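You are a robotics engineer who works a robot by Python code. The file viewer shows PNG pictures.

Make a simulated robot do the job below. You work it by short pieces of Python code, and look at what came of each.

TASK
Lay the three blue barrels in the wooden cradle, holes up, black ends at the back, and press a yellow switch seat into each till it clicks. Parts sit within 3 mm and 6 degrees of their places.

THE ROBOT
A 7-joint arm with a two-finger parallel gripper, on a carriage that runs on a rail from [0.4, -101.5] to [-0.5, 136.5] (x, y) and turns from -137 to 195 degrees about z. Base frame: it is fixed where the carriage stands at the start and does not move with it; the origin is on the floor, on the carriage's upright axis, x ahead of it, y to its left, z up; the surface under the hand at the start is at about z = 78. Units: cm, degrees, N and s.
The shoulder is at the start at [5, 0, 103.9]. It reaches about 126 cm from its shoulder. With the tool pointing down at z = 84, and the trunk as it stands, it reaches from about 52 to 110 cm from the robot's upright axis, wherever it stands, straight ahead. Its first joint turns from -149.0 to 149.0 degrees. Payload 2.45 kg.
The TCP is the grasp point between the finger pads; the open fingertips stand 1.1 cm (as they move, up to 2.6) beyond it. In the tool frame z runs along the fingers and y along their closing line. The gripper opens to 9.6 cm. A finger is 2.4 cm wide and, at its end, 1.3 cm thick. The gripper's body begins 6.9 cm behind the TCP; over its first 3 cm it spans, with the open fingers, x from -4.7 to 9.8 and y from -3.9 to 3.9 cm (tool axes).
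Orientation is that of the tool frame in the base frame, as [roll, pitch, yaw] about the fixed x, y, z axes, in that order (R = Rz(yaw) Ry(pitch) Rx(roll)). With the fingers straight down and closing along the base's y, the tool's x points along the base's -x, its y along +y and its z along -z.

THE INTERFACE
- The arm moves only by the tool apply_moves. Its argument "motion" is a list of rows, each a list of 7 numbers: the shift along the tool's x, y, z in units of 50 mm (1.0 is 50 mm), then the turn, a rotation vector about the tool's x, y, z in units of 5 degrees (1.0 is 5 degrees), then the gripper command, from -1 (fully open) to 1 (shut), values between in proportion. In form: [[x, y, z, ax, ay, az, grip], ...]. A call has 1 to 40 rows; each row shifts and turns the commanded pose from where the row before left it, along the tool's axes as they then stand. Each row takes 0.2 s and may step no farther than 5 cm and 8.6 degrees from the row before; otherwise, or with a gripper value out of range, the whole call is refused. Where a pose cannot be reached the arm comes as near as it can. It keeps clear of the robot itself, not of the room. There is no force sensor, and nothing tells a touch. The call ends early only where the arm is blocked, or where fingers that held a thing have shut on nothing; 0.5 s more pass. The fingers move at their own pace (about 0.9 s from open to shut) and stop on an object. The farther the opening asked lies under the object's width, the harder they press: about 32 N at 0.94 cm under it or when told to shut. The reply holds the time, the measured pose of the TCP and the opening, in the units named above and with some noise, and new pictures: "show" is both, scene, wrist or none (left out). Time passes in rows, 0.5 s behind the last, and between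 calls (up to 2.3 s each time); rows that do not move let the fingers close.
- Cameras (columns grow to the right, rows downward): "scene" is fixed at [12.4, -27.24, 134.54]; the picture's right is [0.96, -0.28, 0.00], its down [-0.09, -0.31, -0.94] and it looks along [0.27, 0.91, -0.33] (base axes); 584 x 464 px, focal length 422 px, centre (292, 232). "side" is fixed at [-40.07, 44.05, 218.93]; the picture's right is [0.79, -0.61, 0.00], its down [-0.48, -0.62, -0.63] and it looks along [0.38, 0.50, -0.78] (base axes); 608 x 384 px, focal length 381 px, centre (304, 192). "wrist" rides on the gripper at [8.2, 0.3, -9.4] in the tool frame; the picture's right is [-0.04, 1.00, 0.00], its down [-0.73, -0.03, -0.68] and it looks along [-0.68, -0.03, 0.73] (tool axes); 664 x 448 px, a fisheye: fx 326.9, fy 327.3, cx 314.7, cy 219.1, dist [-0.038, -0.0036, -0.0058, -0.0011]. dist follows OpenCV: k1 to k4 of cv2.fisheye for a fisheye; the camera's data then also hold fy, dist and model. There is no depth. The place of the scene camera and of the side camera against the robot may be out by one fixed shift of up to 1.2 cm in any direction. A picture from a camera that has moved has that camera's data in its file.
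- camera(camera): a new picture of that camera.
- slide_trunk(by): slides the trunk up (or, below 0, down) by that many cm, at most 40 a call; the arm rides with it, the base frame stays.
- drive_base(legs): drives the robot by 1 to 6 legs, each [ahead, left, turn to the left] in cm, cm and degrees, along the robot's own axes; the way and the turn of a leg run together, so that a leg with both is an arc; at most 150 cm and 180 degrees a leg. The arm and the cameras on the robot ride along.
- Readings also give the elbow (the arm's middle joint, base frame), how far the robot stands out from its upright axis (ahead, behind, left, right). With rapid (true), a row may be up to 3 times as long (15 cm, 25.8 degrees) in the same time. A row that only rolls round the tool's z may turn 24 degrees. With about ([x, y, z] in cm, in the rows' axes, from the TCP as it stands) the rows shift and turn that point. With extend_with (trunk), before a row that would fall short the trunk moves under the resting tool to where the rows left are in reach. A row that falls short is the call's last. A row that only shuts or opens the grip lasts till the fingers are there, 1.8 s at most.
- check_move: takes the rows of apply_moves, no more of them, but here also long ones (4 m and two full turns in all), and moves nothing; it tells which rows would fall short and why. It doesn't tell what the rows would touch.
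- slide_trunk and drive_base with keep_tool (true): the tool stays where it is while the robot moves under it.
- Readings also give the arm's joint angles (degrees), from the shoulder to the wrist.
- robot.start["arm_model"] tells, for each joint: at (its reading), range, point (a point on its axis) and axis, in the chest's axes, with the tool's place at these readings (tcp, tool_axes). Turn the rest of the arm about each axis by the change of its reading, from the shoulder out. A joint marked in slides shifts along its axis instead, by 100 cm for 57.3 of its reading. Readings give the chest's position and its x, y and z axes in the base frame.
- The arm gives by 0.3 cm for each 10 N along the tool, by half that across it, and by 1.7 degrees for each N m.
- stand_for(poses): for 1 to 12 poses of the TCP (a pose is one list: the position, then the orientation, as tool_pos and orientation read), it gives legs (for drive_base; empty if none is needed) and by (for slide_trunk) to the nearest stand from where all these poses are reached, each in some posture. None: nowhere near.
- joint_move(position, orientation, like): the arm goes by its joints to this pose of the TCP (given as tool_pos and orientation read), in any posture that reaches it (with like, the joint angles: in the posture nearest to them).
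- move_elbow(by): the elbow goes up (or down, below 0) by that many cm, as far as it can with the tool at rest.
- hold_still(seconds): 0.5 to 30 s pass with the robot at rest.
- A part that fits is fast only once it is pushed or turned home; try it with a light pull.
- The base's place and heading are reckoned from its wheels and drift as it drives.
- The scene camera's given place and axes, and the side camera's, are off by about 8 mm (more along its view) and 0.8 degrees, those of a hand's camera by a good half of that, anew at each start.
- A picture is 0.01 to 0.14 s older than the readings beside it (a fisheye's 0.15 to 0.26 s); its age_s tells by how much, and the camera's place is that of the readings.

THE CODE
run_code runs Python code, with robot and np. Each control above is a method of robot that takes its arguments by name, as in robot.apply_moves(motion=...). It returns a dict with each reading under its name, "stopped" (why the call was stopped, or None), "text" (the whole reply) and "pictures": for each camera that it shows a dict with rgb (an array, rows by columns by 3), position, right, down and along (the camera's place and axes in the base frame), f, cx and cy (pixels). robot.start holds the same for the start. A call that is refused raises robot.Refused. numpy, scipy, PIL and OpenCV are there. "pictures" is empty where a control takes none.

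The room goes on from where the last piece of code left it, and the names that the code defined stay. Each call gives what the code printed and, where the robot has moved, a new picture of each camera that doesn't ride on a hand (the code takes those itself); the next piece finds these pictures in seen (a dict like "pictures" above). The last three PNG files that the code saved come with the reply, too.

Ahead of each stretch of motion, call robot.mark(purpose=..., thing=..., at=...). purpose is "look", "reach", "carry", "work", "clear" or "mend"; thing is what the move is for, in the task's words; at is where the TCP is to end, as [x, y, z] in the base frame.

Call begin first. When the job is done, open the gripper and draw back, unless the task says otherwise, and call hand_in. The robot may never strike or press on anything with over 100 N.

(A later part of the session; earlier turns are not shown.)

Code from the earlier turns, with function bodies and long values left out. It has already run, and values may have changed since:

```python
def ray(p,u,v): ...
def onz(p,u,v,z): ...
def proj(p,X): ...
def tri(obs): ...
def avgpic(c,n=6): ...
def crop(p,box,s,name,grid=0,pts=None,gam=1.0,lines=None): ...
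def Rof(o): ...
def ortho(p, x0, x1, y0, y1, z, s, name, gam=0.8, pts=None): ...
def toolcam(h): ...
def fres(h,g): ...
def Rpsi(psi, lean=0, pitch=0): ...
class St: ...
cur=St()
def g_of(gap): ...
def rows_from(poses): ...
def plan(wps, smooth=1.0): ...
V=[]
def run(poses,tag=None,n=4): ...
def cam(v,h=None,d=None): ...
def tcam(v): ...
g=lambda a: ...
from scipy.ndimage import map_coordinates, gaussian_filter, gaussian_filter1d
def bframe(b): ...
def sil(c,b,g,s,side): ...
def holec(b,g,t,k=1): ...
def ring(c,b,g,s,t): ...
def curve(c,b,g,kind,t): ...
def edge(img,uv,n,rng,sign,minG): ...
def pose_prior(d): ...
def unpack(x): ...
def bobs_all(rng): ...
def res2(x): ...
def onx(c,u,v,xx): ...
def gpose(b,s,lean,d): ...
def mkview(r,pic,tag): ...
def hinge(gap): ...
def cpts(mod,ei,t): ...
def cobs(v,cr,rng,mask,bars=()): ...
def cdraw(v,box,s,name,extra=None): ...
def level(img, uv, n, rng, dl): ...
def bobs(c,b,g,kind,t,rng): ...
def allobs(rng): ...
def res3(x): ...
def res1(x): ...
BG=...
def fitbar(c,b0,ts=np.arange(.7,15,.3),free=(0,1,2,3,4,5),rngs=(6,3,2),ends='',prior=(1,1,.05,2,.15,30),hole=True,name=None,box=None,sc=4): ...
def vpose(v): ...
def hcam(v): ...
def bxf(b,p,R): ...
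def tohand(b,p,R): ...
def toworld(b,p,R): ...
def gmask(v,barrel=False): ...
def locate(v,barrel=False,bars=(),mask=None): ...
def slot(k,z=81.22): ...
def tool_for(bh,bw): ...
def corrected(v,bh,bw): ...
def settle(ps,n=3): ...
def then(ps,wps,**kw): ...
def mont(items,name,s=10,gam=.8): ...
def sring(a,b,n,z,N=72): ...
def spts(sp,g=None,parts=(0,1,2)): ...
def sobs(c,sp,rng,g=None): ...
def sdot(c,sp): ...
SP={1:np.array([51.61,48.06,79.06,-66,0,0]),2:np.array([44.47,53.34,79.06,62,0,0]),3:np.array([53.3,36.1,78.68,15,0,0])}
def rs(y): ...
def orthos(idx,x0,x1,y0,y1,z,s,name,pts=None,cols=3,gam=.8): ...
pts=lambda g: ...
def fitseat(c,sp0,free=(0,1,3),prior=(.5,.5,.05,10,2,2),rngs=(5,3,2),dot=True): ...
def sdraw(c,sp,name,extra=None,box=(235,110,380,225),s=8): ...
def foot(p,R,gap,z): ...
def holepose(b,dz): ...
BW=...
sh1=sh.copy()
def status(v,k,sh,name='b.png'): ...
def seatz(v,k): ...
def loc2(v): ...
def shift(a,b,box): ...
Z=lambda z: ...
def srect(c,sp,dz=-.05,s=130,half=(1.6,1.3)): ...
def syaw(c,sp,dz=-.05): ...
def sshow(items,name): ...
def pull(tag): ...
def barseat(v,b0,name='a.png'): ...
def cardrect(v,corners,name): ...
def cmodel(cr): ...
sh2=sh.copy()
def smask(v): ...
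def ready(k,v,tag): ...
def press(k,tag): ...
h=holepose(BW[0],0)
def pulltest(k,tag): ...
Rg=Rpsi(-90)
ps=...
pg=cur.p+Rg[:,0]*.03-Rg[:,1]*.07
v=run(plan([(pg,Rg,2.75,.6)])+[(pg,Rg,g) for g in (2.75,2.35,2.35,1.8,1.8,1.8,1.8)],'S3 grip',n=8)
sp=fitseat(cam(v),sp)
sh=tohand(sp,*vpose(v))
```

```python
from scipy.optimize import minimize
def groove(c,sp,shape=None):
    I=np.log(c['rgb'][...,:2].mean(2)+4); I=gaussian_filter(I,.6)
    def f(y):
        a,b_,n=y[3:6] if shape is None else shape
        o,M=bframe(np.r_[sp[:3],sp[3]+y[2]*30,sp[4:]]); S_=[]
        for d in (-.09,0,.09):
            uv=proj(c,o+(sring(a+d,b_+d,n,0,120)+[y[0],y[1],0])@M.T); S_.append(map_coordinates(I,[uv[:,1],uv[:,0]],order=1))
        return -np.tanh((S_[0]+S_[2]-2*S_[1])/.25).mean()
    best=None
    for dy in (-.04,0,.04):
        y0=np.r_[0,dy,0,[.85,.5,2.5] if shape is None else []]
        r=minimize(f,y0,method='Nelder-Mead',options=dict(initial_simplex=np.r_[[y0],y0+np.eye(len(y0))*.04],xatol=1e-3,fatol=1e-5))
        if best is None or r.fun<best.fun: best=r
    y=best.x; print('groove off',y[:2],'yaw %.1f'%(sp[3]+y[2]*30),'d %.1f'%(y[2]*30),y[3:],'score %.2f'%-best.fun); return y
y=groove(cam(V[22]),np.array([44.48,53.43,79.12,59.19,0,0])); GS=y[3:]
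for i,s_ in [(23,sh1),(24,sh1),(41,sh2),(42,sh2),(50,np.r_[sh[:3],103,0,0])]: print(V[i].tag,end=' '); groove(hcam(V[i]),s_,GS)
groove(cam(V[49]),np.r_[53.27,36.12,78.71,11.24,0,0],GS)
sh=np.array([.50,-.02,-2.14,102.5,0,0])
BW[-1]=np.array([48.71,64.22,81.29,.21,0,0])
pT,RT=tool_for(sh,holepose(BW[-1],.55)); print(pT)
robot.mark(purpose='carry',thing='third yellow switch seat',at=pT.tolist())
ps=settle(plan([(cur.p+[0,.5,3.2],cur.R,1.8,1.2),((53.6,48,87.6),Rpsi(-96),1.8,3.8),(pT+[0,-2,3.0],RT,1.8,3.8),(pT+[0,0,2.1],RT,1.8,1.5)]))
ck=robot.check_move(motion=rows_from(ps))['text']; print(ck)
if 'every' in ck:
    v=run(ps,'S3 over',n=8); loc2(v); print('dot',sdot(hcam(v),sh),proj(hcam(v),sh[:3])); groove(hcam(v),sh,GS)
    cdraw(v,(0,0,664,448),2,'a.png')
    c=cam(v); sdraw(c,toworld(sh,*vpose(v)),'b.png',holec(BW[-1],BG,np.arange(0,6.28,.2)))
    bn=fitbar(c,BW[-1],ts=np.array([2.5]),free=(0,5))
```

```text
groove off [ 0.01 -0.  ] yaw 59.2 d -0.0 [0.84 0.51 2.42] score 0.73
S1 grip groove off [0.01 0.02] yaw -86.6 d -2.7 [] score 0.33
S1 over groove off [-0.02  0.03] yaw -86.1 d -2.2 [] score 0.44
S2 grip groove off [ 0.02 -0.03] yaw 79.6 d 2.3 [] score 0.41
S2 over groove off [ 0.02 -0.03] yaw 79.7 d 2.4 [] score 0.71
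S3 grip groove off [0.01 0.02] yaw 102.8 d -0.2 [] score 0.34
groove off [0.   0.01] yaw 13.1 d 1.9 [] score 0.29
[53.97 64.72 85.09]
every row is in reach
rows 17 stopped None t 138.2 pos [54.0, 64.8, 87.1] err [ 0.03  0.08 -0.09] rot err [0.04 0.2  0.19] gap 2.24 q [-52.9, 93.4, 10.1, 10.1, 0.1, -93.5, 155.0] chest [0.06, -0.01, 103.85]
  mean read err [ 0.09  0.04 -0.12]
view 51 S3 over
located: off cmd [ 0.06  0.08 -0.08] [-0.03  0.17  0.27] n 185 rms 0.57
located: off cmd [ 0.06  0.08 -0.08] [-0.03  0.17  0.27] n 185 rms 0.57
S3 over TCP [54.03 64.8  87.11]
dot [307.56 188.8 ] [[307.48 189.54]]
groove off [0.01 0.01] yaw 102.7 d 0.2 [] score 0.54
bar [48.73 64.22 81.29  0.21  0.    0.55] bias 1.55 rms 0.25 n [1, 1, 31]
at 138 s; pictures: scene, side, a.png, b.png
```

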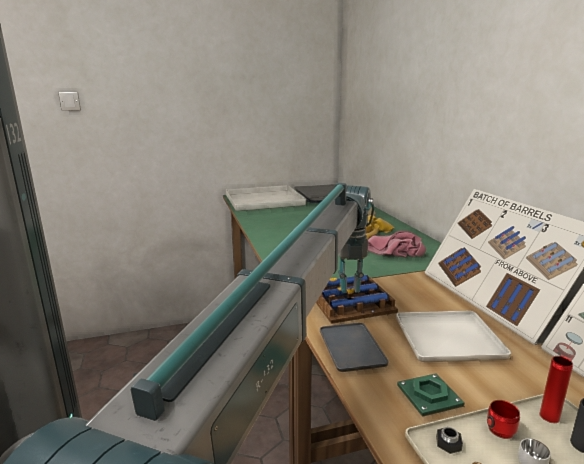

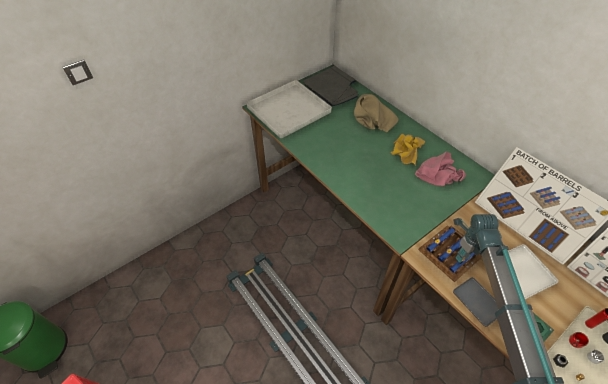

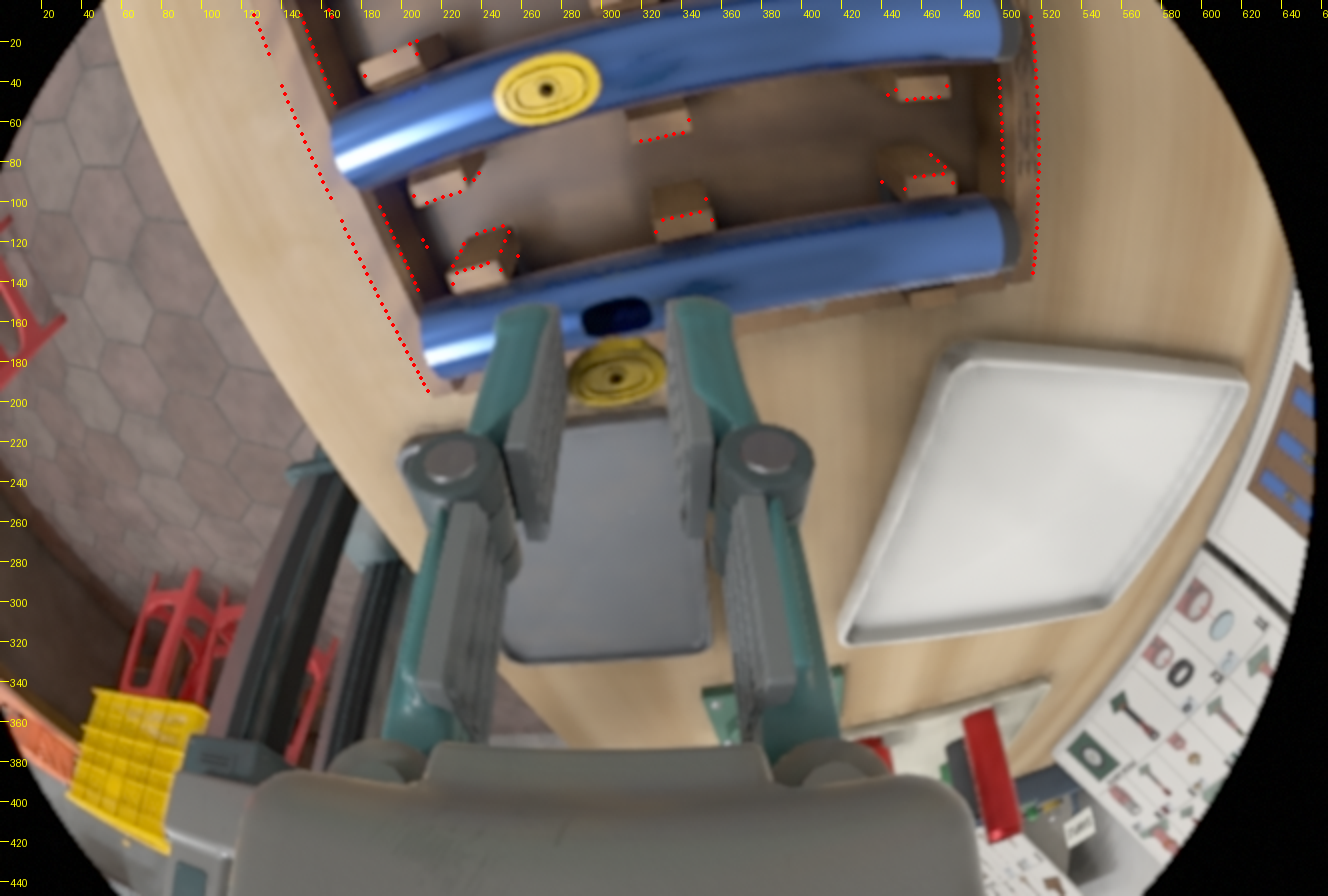

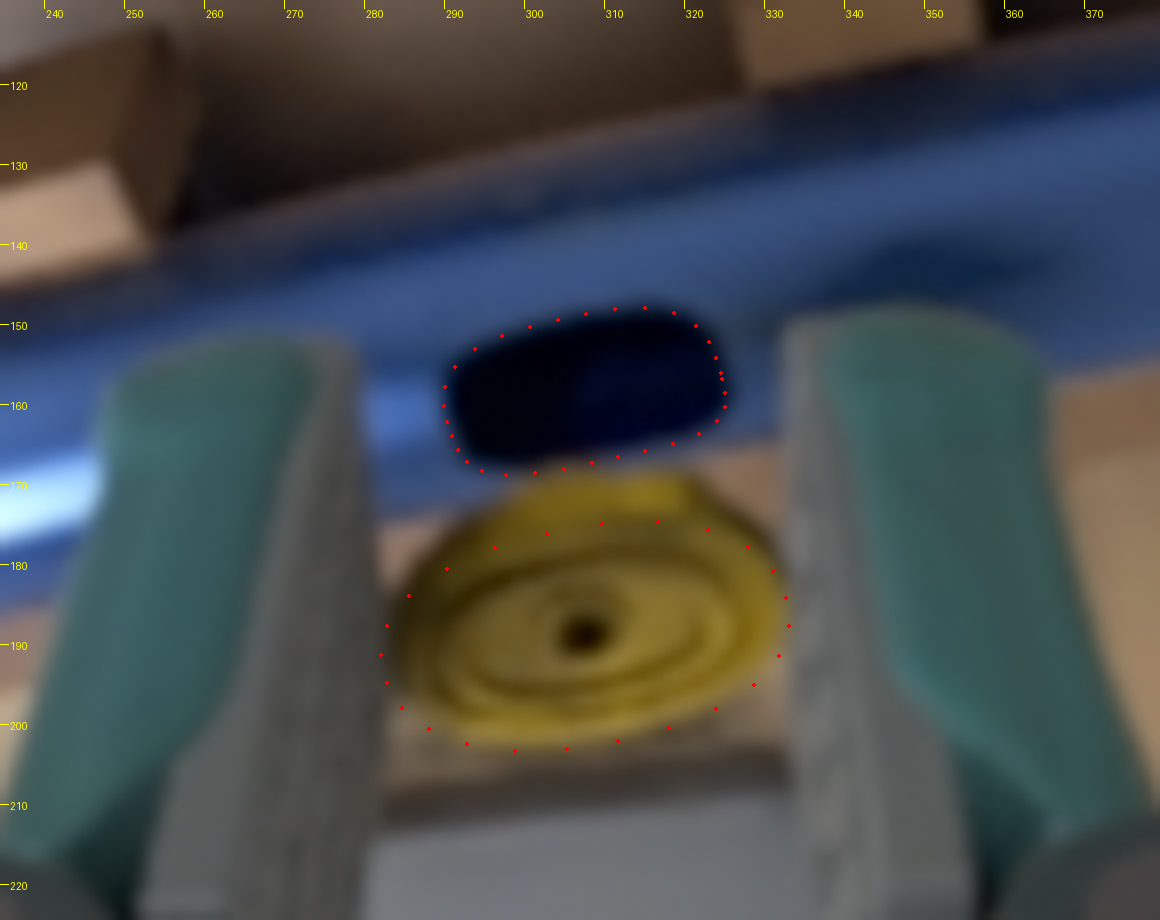

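```python
BW[-1]=bn.copy(); sh=np.array([.48,-.02,-2.14,102.6,0,0])
pT,RT=corrected(v,sh,holepose(BW[-1],.46)); print(pT)
robot.mark(purpose='work',thing='third yellow switch seat',at=pT.tolist())
v=run(settle(plan([(pT+[0,0,.6],RT,1.8,.7),(pT,RT,1.8,.2)]),4),'S3 in',n=8)
loc2(v); status(v,-1,sh)
```

```text
[53.93 64.63 85.08]
rows 12 stopped None t 140.7 pos [54.05, 64.57, 85.03] err [ 0.12 -0.06 -0.05] rot err [-0.01  0.27  0.16] gap 2.24 q [-52.8, 92.0, 10.1, 10.1, 0.1, -92.0, 155.4] chest [0.05, -0.02, 103.85]
  mean read err [ 0.2  -0.07  0.02]
view 52 S3 in
located: off cmd [0.09 0.04 0.02] [-0.14  0.39  0.16] n 188 rms 0.59
located: off cmd [0.09 0.04 0.02] [-0.14  0.39  0.16] n 188 rms 0.59
S3 in TCP [54.01 64.68 85.1 ]
located: off cmd [0.09 0.04 0.02] [-0.14  0.39  0.16] n 188 rms 0.59
dot [307.58 188.86] model [307.46 189.16]
seat - hole [ 0.01 -0.04  0.56 -0.11  0.21  0.11]
at 141 s; pictures: scene, side, b.png
```

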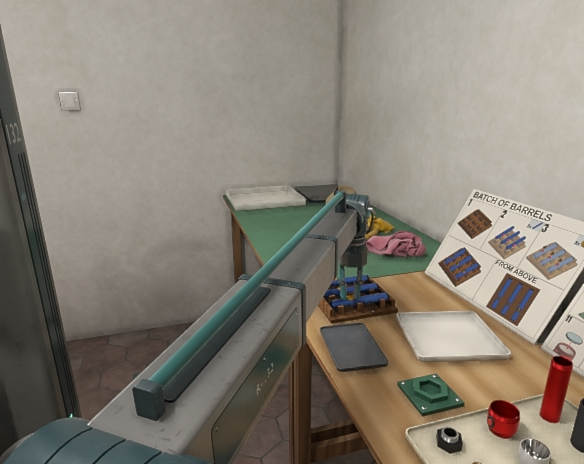

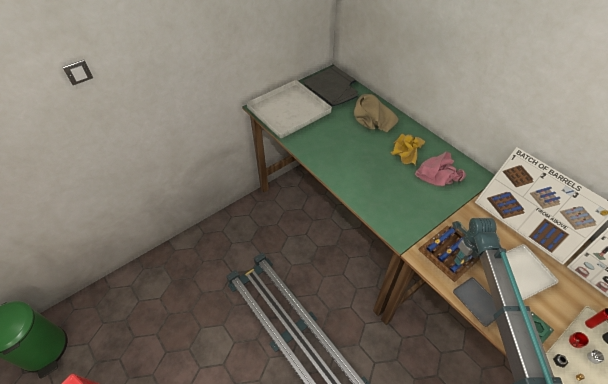

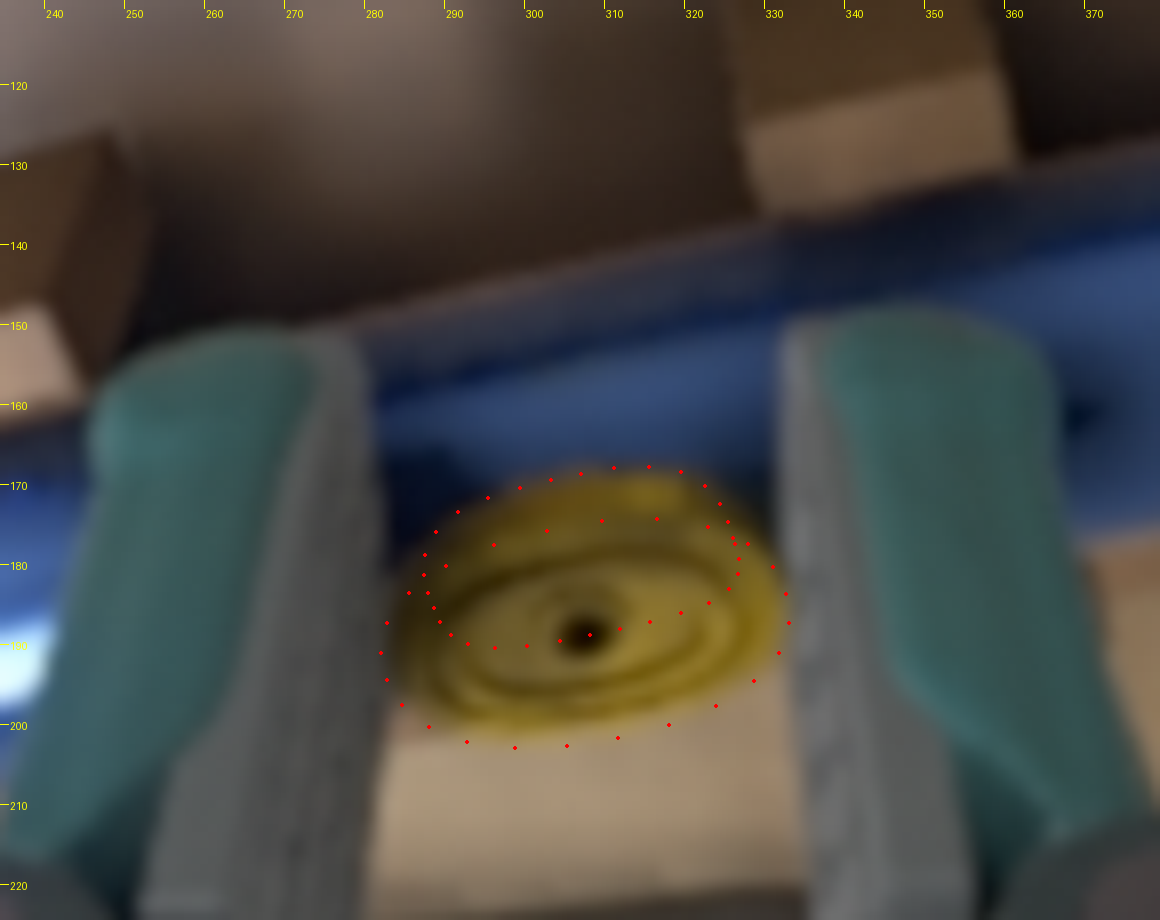

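```python
h=holepose(BW[-1],0); robot.mark(purpose='work',thing='third yellow switch seat',at=[h[0],h[1],85.25])
v,q=ready(-1,v,'S3 ready')
if v.gap<1.1 and abs(q[2]-.54)<.16 and np.hypot(q[0],q[1])<.12: v=press(-1,'S3 press')
```

```text
rows 13 stopped None t 144.6 pos [53.77, 64.12, 85.86] err [-0.01 -0.09 -0.14] rot err [-0.01  0.27  0.16] gap 0.71 q [-52.7, 92.6, 9.9, 9.9, 0.1, -92.6, 155.3] chest [0.06, -0.01, 103.85]
  mean read err [ 0.09 -0.12 -0.05]
view 53 S3 ready
located: off cmd [ 0.07 -0.   -0.07] [-0.11  0.28  0.2 ] n 182 rms 0.52
located: off cmd [ 0.07 -0.   -0.07] [-0.11  0.28  0.2 ] n 182 rms 0.52
S3 ready TCP [53.85 64.2  85.93]
slot -1 dot [307.69 167.96] from hole [-0.01  0.    0.55]
rows 14 stopped None t 147.5 pos [53.73, 64.13, 85.23] err [-0.05 -0.08  1.28] rot err [ 0.41 -0.13  0.16] gap 0.76 q [-52.7, 92.0, 9.9, 9.9, 0.0, -91.6, 155.4] chest [-0.16, -0.1, 103.89]
  mean read err [ 0.06 -0.11  1.32]
view 54 S3 press
located: off cmd [ 0.02 -0.05  1.29] [0.31 0.01 0.17] n 189 rms 0.54
located: off cmd [ 0.02 -0.05  1.29] [0.31 0.01 0.17] n 189 rms 0.54
S3 press TCP [53.81 64.16 85.24]
slot -1 dot [308.03 171.67] from hole [-0.01  0.    0.2 ]
rows 6 stopped None t 148.8 pos [53.72, 64.13, 85.25] err [-0.06 -0.08  1.6 ] rot err [ 0.41 -0.13  0.16] gap 0.76 q [-52.8, 92.0, 9.9, 9.9, 0.0, -91.6, 155.4] chest [-0.19, -0.13, 103.89]
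  mean read err [ 0.03 -0.1   1.59]
view 55 S3 press2
located: off cmd [0.02 0.   1.59] [ 0.32 -0.03  0.16] n 192 rms 0.52
located: off cmd [0.02 0.   1.59] [ 0.32 -0.03  0.16] n 192 rms 0.52
S3 press2 TCP [53.8  64.21 85.24]
slot -1 dot [308.01 171.58] from hole [-0.03  0.01  0.12]
barrel shift [0.44 0.75]
at 149 s; pictures: scene, side, a.png, b.png
```

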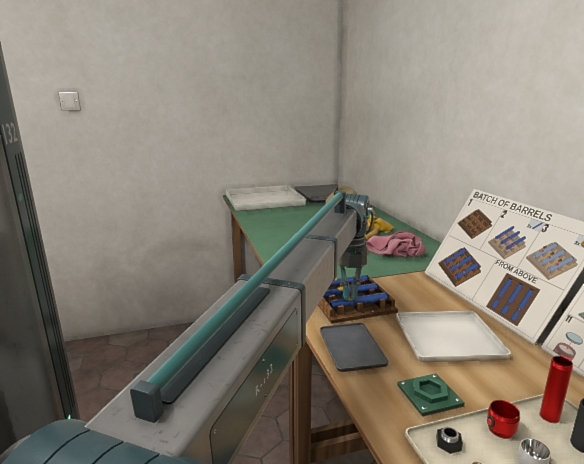

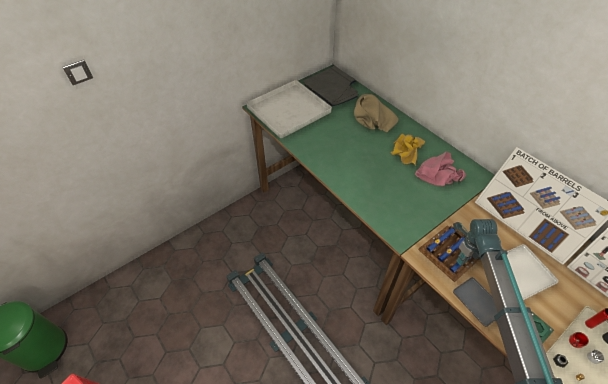

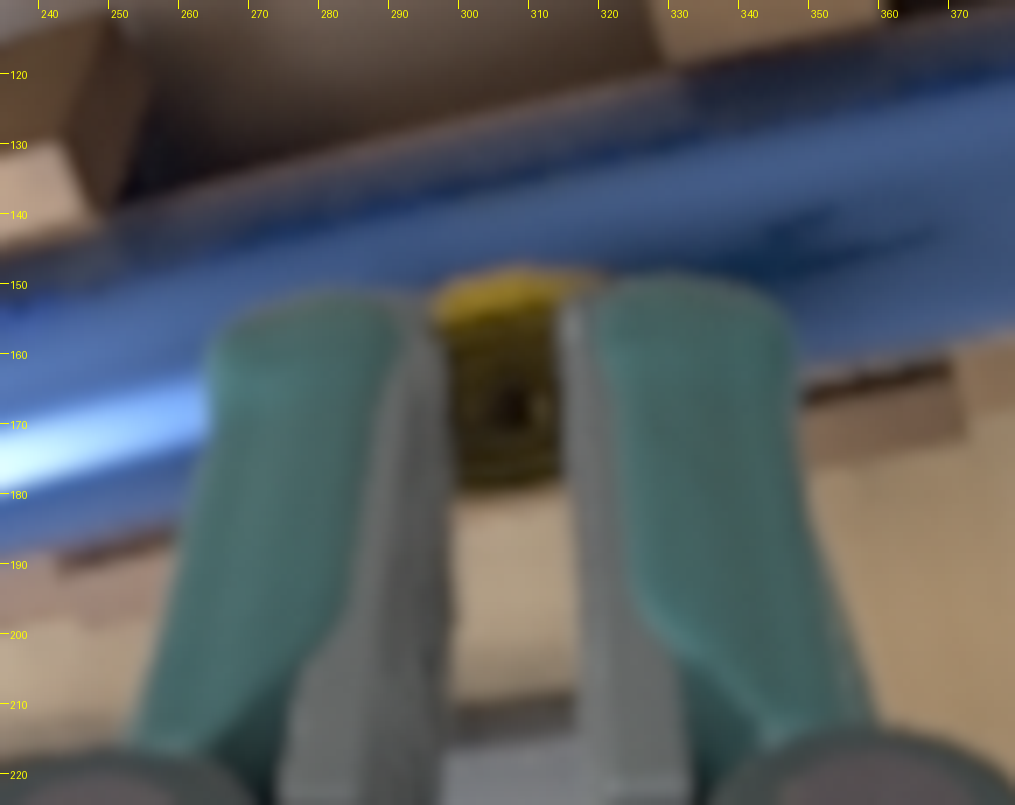

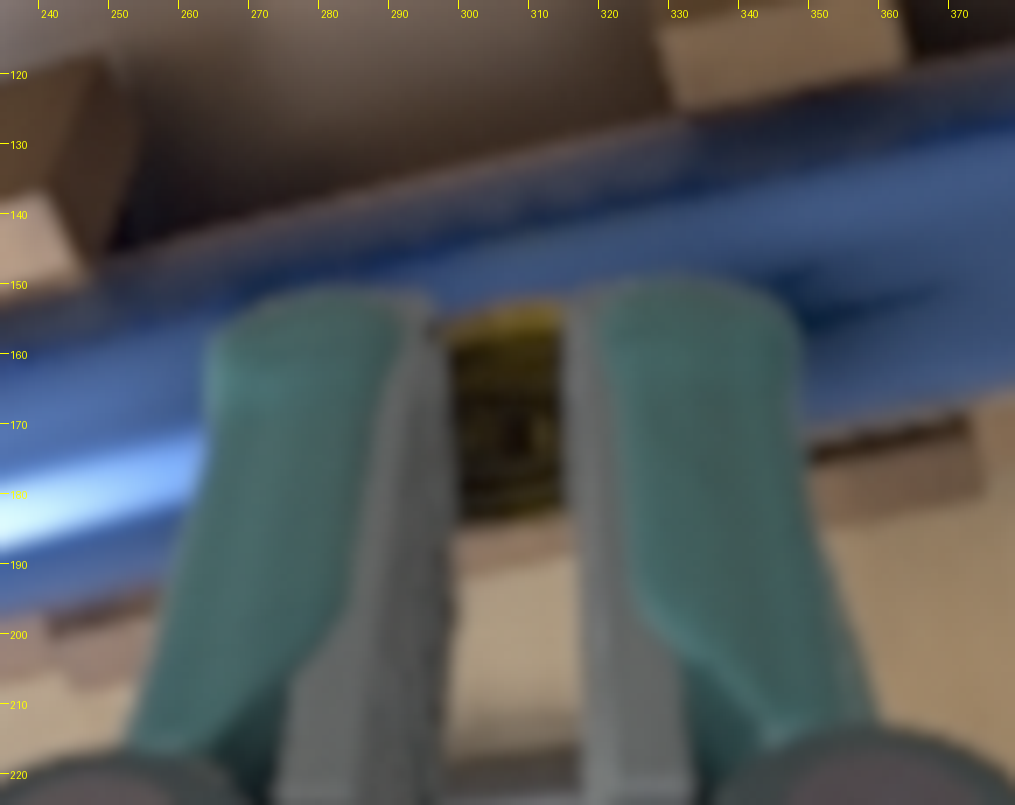

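```python
robot.mark(purpose='clear',thing='third yellow switch seat',at=[52.5,69.5,93])
ps=settle(plan([(np.r_[cur.p[:2],86.6],cur.R,.8,.7),((52.5,69.5,93),Rpsi(-15),9.6,2)]),4)
v=run(ps,'final',n=8)
v.p=v.pr.copy(); locate(v,bars=(-1,0,1)); locate(v,bars=(-1,0,1))
c=cam(v); c['mask']=gmask(v); its=[]
for k in (1,0,-1):
    b=fitbar(c,np.r_[BW[k][:5],0],ts=np.arange(.4,15,.2),ends='OK',hole=False,prior=(1,.1,.03,.2,.02,30))
    h=holepose(b,.21); d=sdot(c,h); q=onx(c,*d,h[0]); print('  slot',k,'off place',b[:3]-slot(k,81.29)[:3],'seat dy,dz',(q-h)[1:]+[0,.21],'roll %.1f'%np.degrees((q-h)[1]/1.32))
    q2=onz(c,*d,82.61); print('  dot at z 82.61',q2-holepose(slot(k,81.29),.21)[:3]); groove(c,np.r_[q2,.21,0,0],GS)
print('from above'); 
for i,k in ((42,1),(51,0),(53,0)):
    cc=cam(V[i]); h=holepose(slot(k,81.29),.21); q2=onz(cc,*sdot(cc,h),82.61); print(k,q2-h[:3]); groove(cc,np.r_[q2,.21,0,0],GS)
crop(v.rgb,(150,0,520,270),3.5,'a.png',gam=.85)
crop(avgpic('scene'),(300,250,410,330),11,'c.png',gam=.8)
```

```text
rows 21 stopped None t 153.1 pos [52.39, 69.49, 92.82] err [-0.11 -0.01 -0.18] rot err [ 0.29 -0.08 -0.  ] gap 9.58 q [-55.7, 97.3, 11.1, 11.1, 0.0, -97.1, 70.7] chest [0.03, 0.06, 103.91]
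  mean read err [-0.03 -0.02 -0.11]
view 56 final
located: off cmd [ 0.01  0.04 -0.08] [ 0.06 -0.19  0.06] n 218 rms 0.67
located: off cmd [ 0.    0.04 -0.08] [ 0.06 -0.2   0.07] n 219 rms 0.67
bar [48.32 76.21 81.29  0.25 -0.   -0.  ] bias 2.28 rms 0.93 n [49, 73, 8, 0]
Traceback (most recent call last):
  File "code68", line 9, in <module>
    h=holepose(b,.21); d=sdot(c,h); q=onx(c,*d,h[0]); print('  slot',k,'off place',b[:3]-slot(k,81.29)[:3],'seat dy,dz',(q-h)[1:]+[0,.21],'roll %.1f'%np.degrees((q-h)[1]/1.32))
                                                                                                                         ~^~
ValueError: operands could not be broadcast together with shapes (3,) (6,)
at 153 s; pictures: scene, side
```

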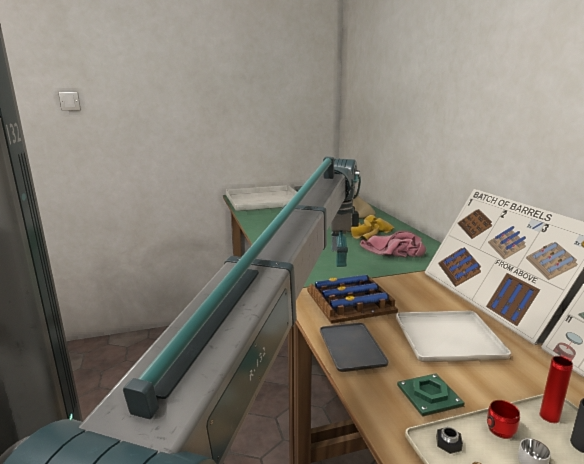

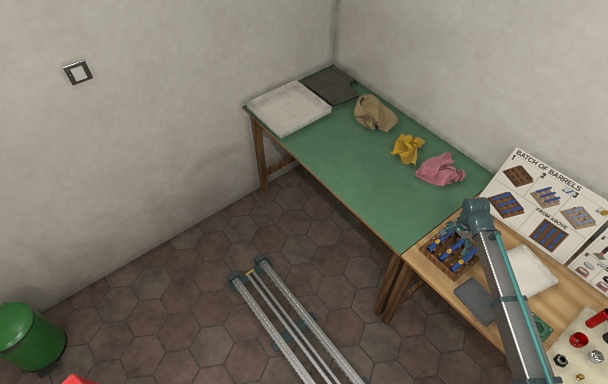

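```python
pts=[]
for k in (1,0,-1):
    b=fitbar(c,np.r_[BW[k][:5],0],ts=np.arange(.6,15,.2),hole=False,free=(1,3),prior=(1,.1,.03,.2,.02,30))
    h=holepose(b,.21)[:3]; d=sdot(c,h); q2=onz(c,*d,82.61)
    print('  slot',k,'axis dy %.2f'%(h[1]-holepose(slot(k),0)[1]),'seat off place',q2-holepose(slot(k,81.29),.21)[:3],'roll %.1f'%np.degrees((q2-h)[1]/1.32)); groove(c,np.r_[q2,.21,0,0],GS)
    n_=slot(k,81.29); pts+=[ring(c,n_,BG,s_,np.linspace(-1.2,1.2,5)) for s_ in (0,15.42)]+[holepose(n_,.21)[None,:3]]
print('from above'); 
for i,k in ((42,1),(51,0),(53,0)):
    cc=cam(V[i]); h=holepose(slot(k,81.29),.21); d2=sdot(cc,h); q2=onz(cc,*d2,82.61); print(k,q2-h[:3],'triangulated',tri([(cc,*d2),(c,*sdot(c,h))])); groove(cc,np.r_[q2,.21,0,0],GS)
crop(v.rgb,(140,0,500,280),3.5,'a.png',gam=.85,pts=proj(c,np.concatenate(pts)))
crop(avgpic('scene'),(300,250,410,330),11,'c.png',gam=.8)
```

```text
bar [48.68 76.21 81.29  0.24  0.    0.  ] bias 2.38 rms 0.93 n [45, 72]
  slot 1 axis dy -0.03 seat off place [ 0.03 -0.02  0.  ] roll 0.2
groove off [0.03 0.  ] yaw -2.0 d -2.2 [] score 0.09
bar [48.8  70.22 81.29  0.21  0.    0.  ] bias 1.68 rms 1.23 n [69, 65]
  slot 0 axis dy -0.03 seat off place [ 0.1  -0.02  0.  ] roll 0.3
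groove off [ 0.01 -0.01] yaw 0.2 d 0.0 [] score 0.04
bar [48.73 64.17 81.29  0.1   0.    0.  ] bias 2.07 rms 1.06 n [72, 62]
  slot -1 axis dy -0.09 seat off place [-0.03 -0.01  0.  ] roll 3.4
groove off [ 0.03 -0.01] yaw -1.7 d -1.9 [] score 0.03
from above
1 [-0.  0.  0.] triangulated (array([53.88, 76.25, 82.62]), [0.02, 0.02])
groove off [ 0.02 -0.01] yaw 0.0 d -0.2 [] score 0.87
0 [0.07 0.01 0.  ] triangulated (array([53.97, 70.26, 82.64]), [0.02, 0.02])
groove off [-0.03 -0.02] yaw -0.5 d -0.7 [] score 0.82
0 [ 0.07 -0.    0.  ] triangulated (array([53.96, 70.26, 82.66]), [0.01, 0.01])
groove off [-0.02 -0.01] yaw -0.1 d -0.3 [] score 0.93
at 153 s; pictures: a.png, c.png
```

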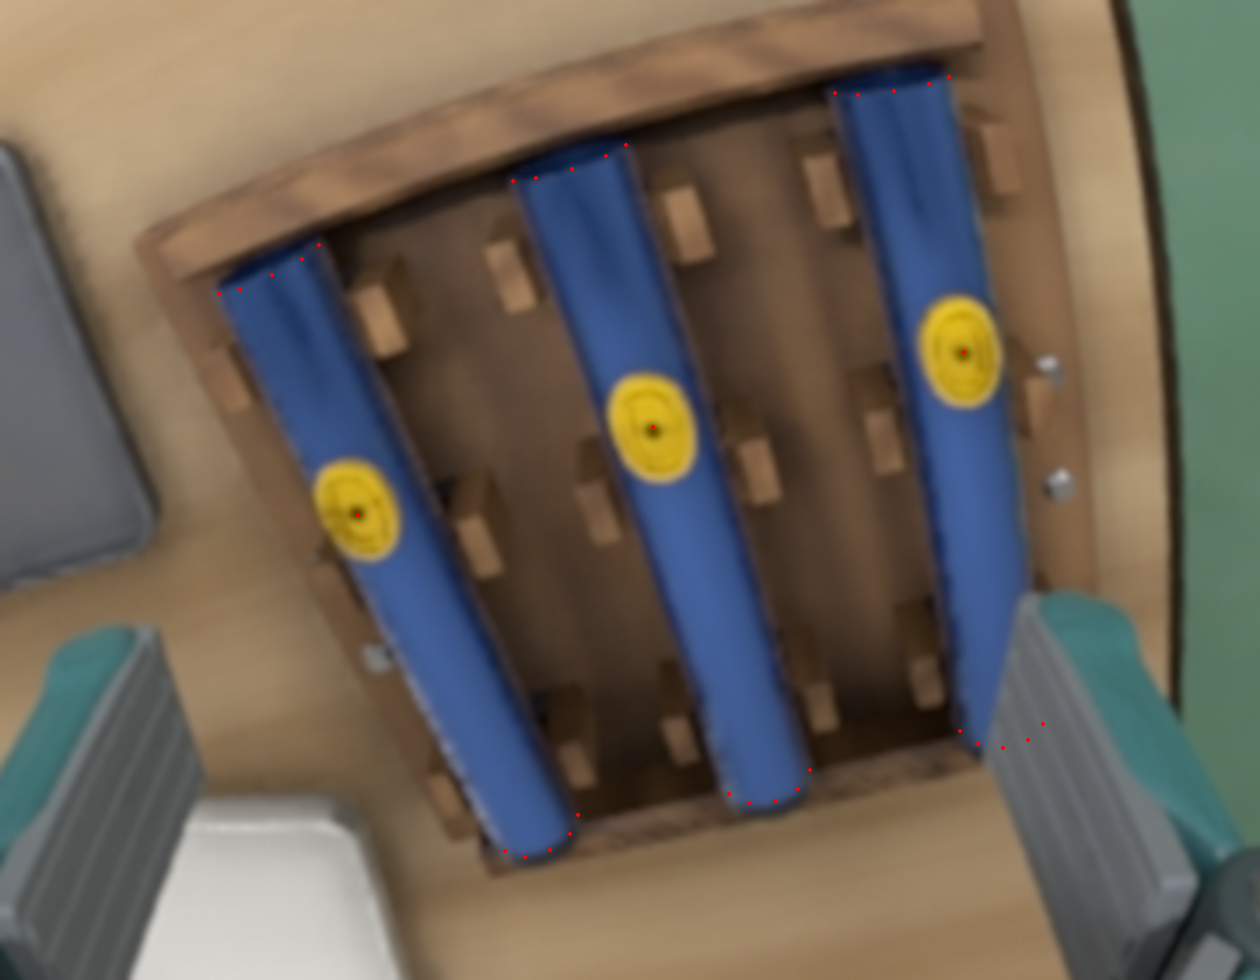

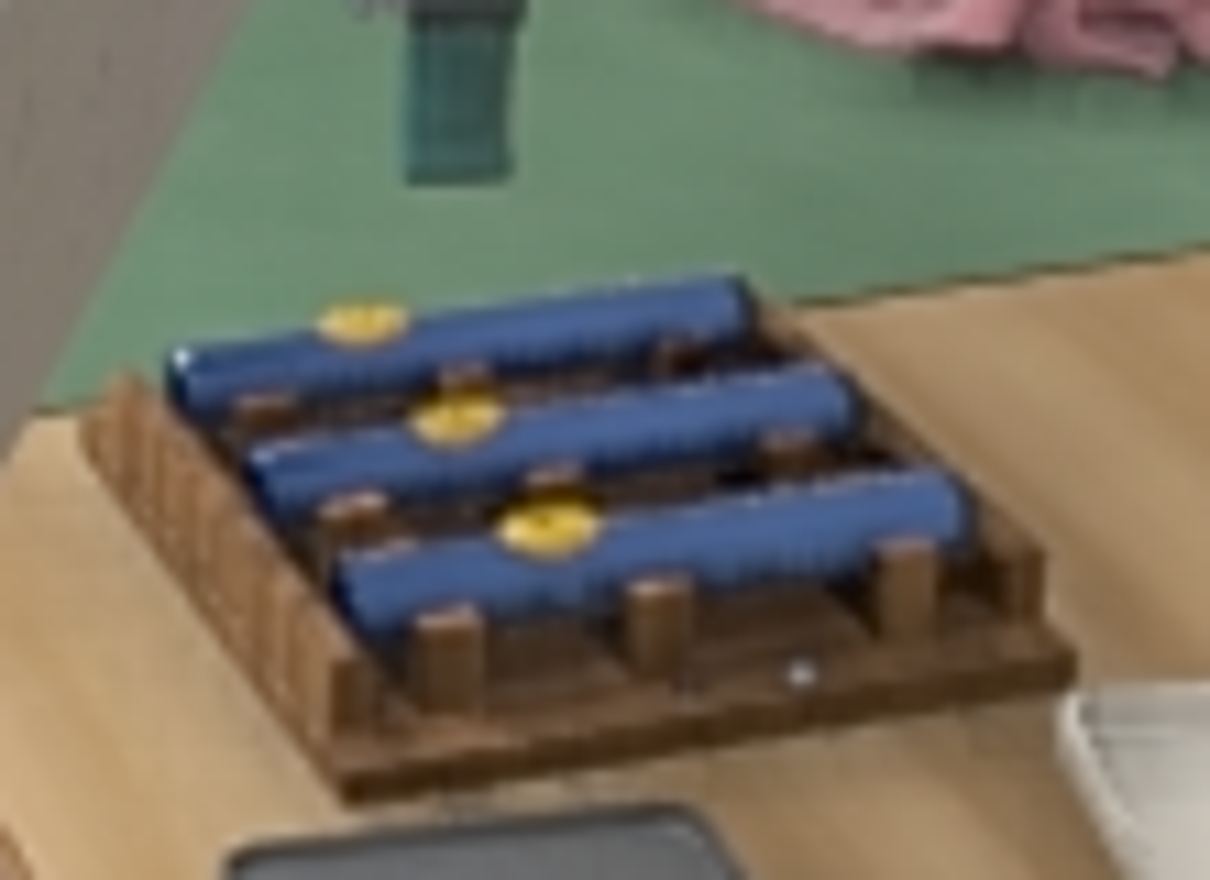

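Request:
hand_in()

```text
Handed in.
```

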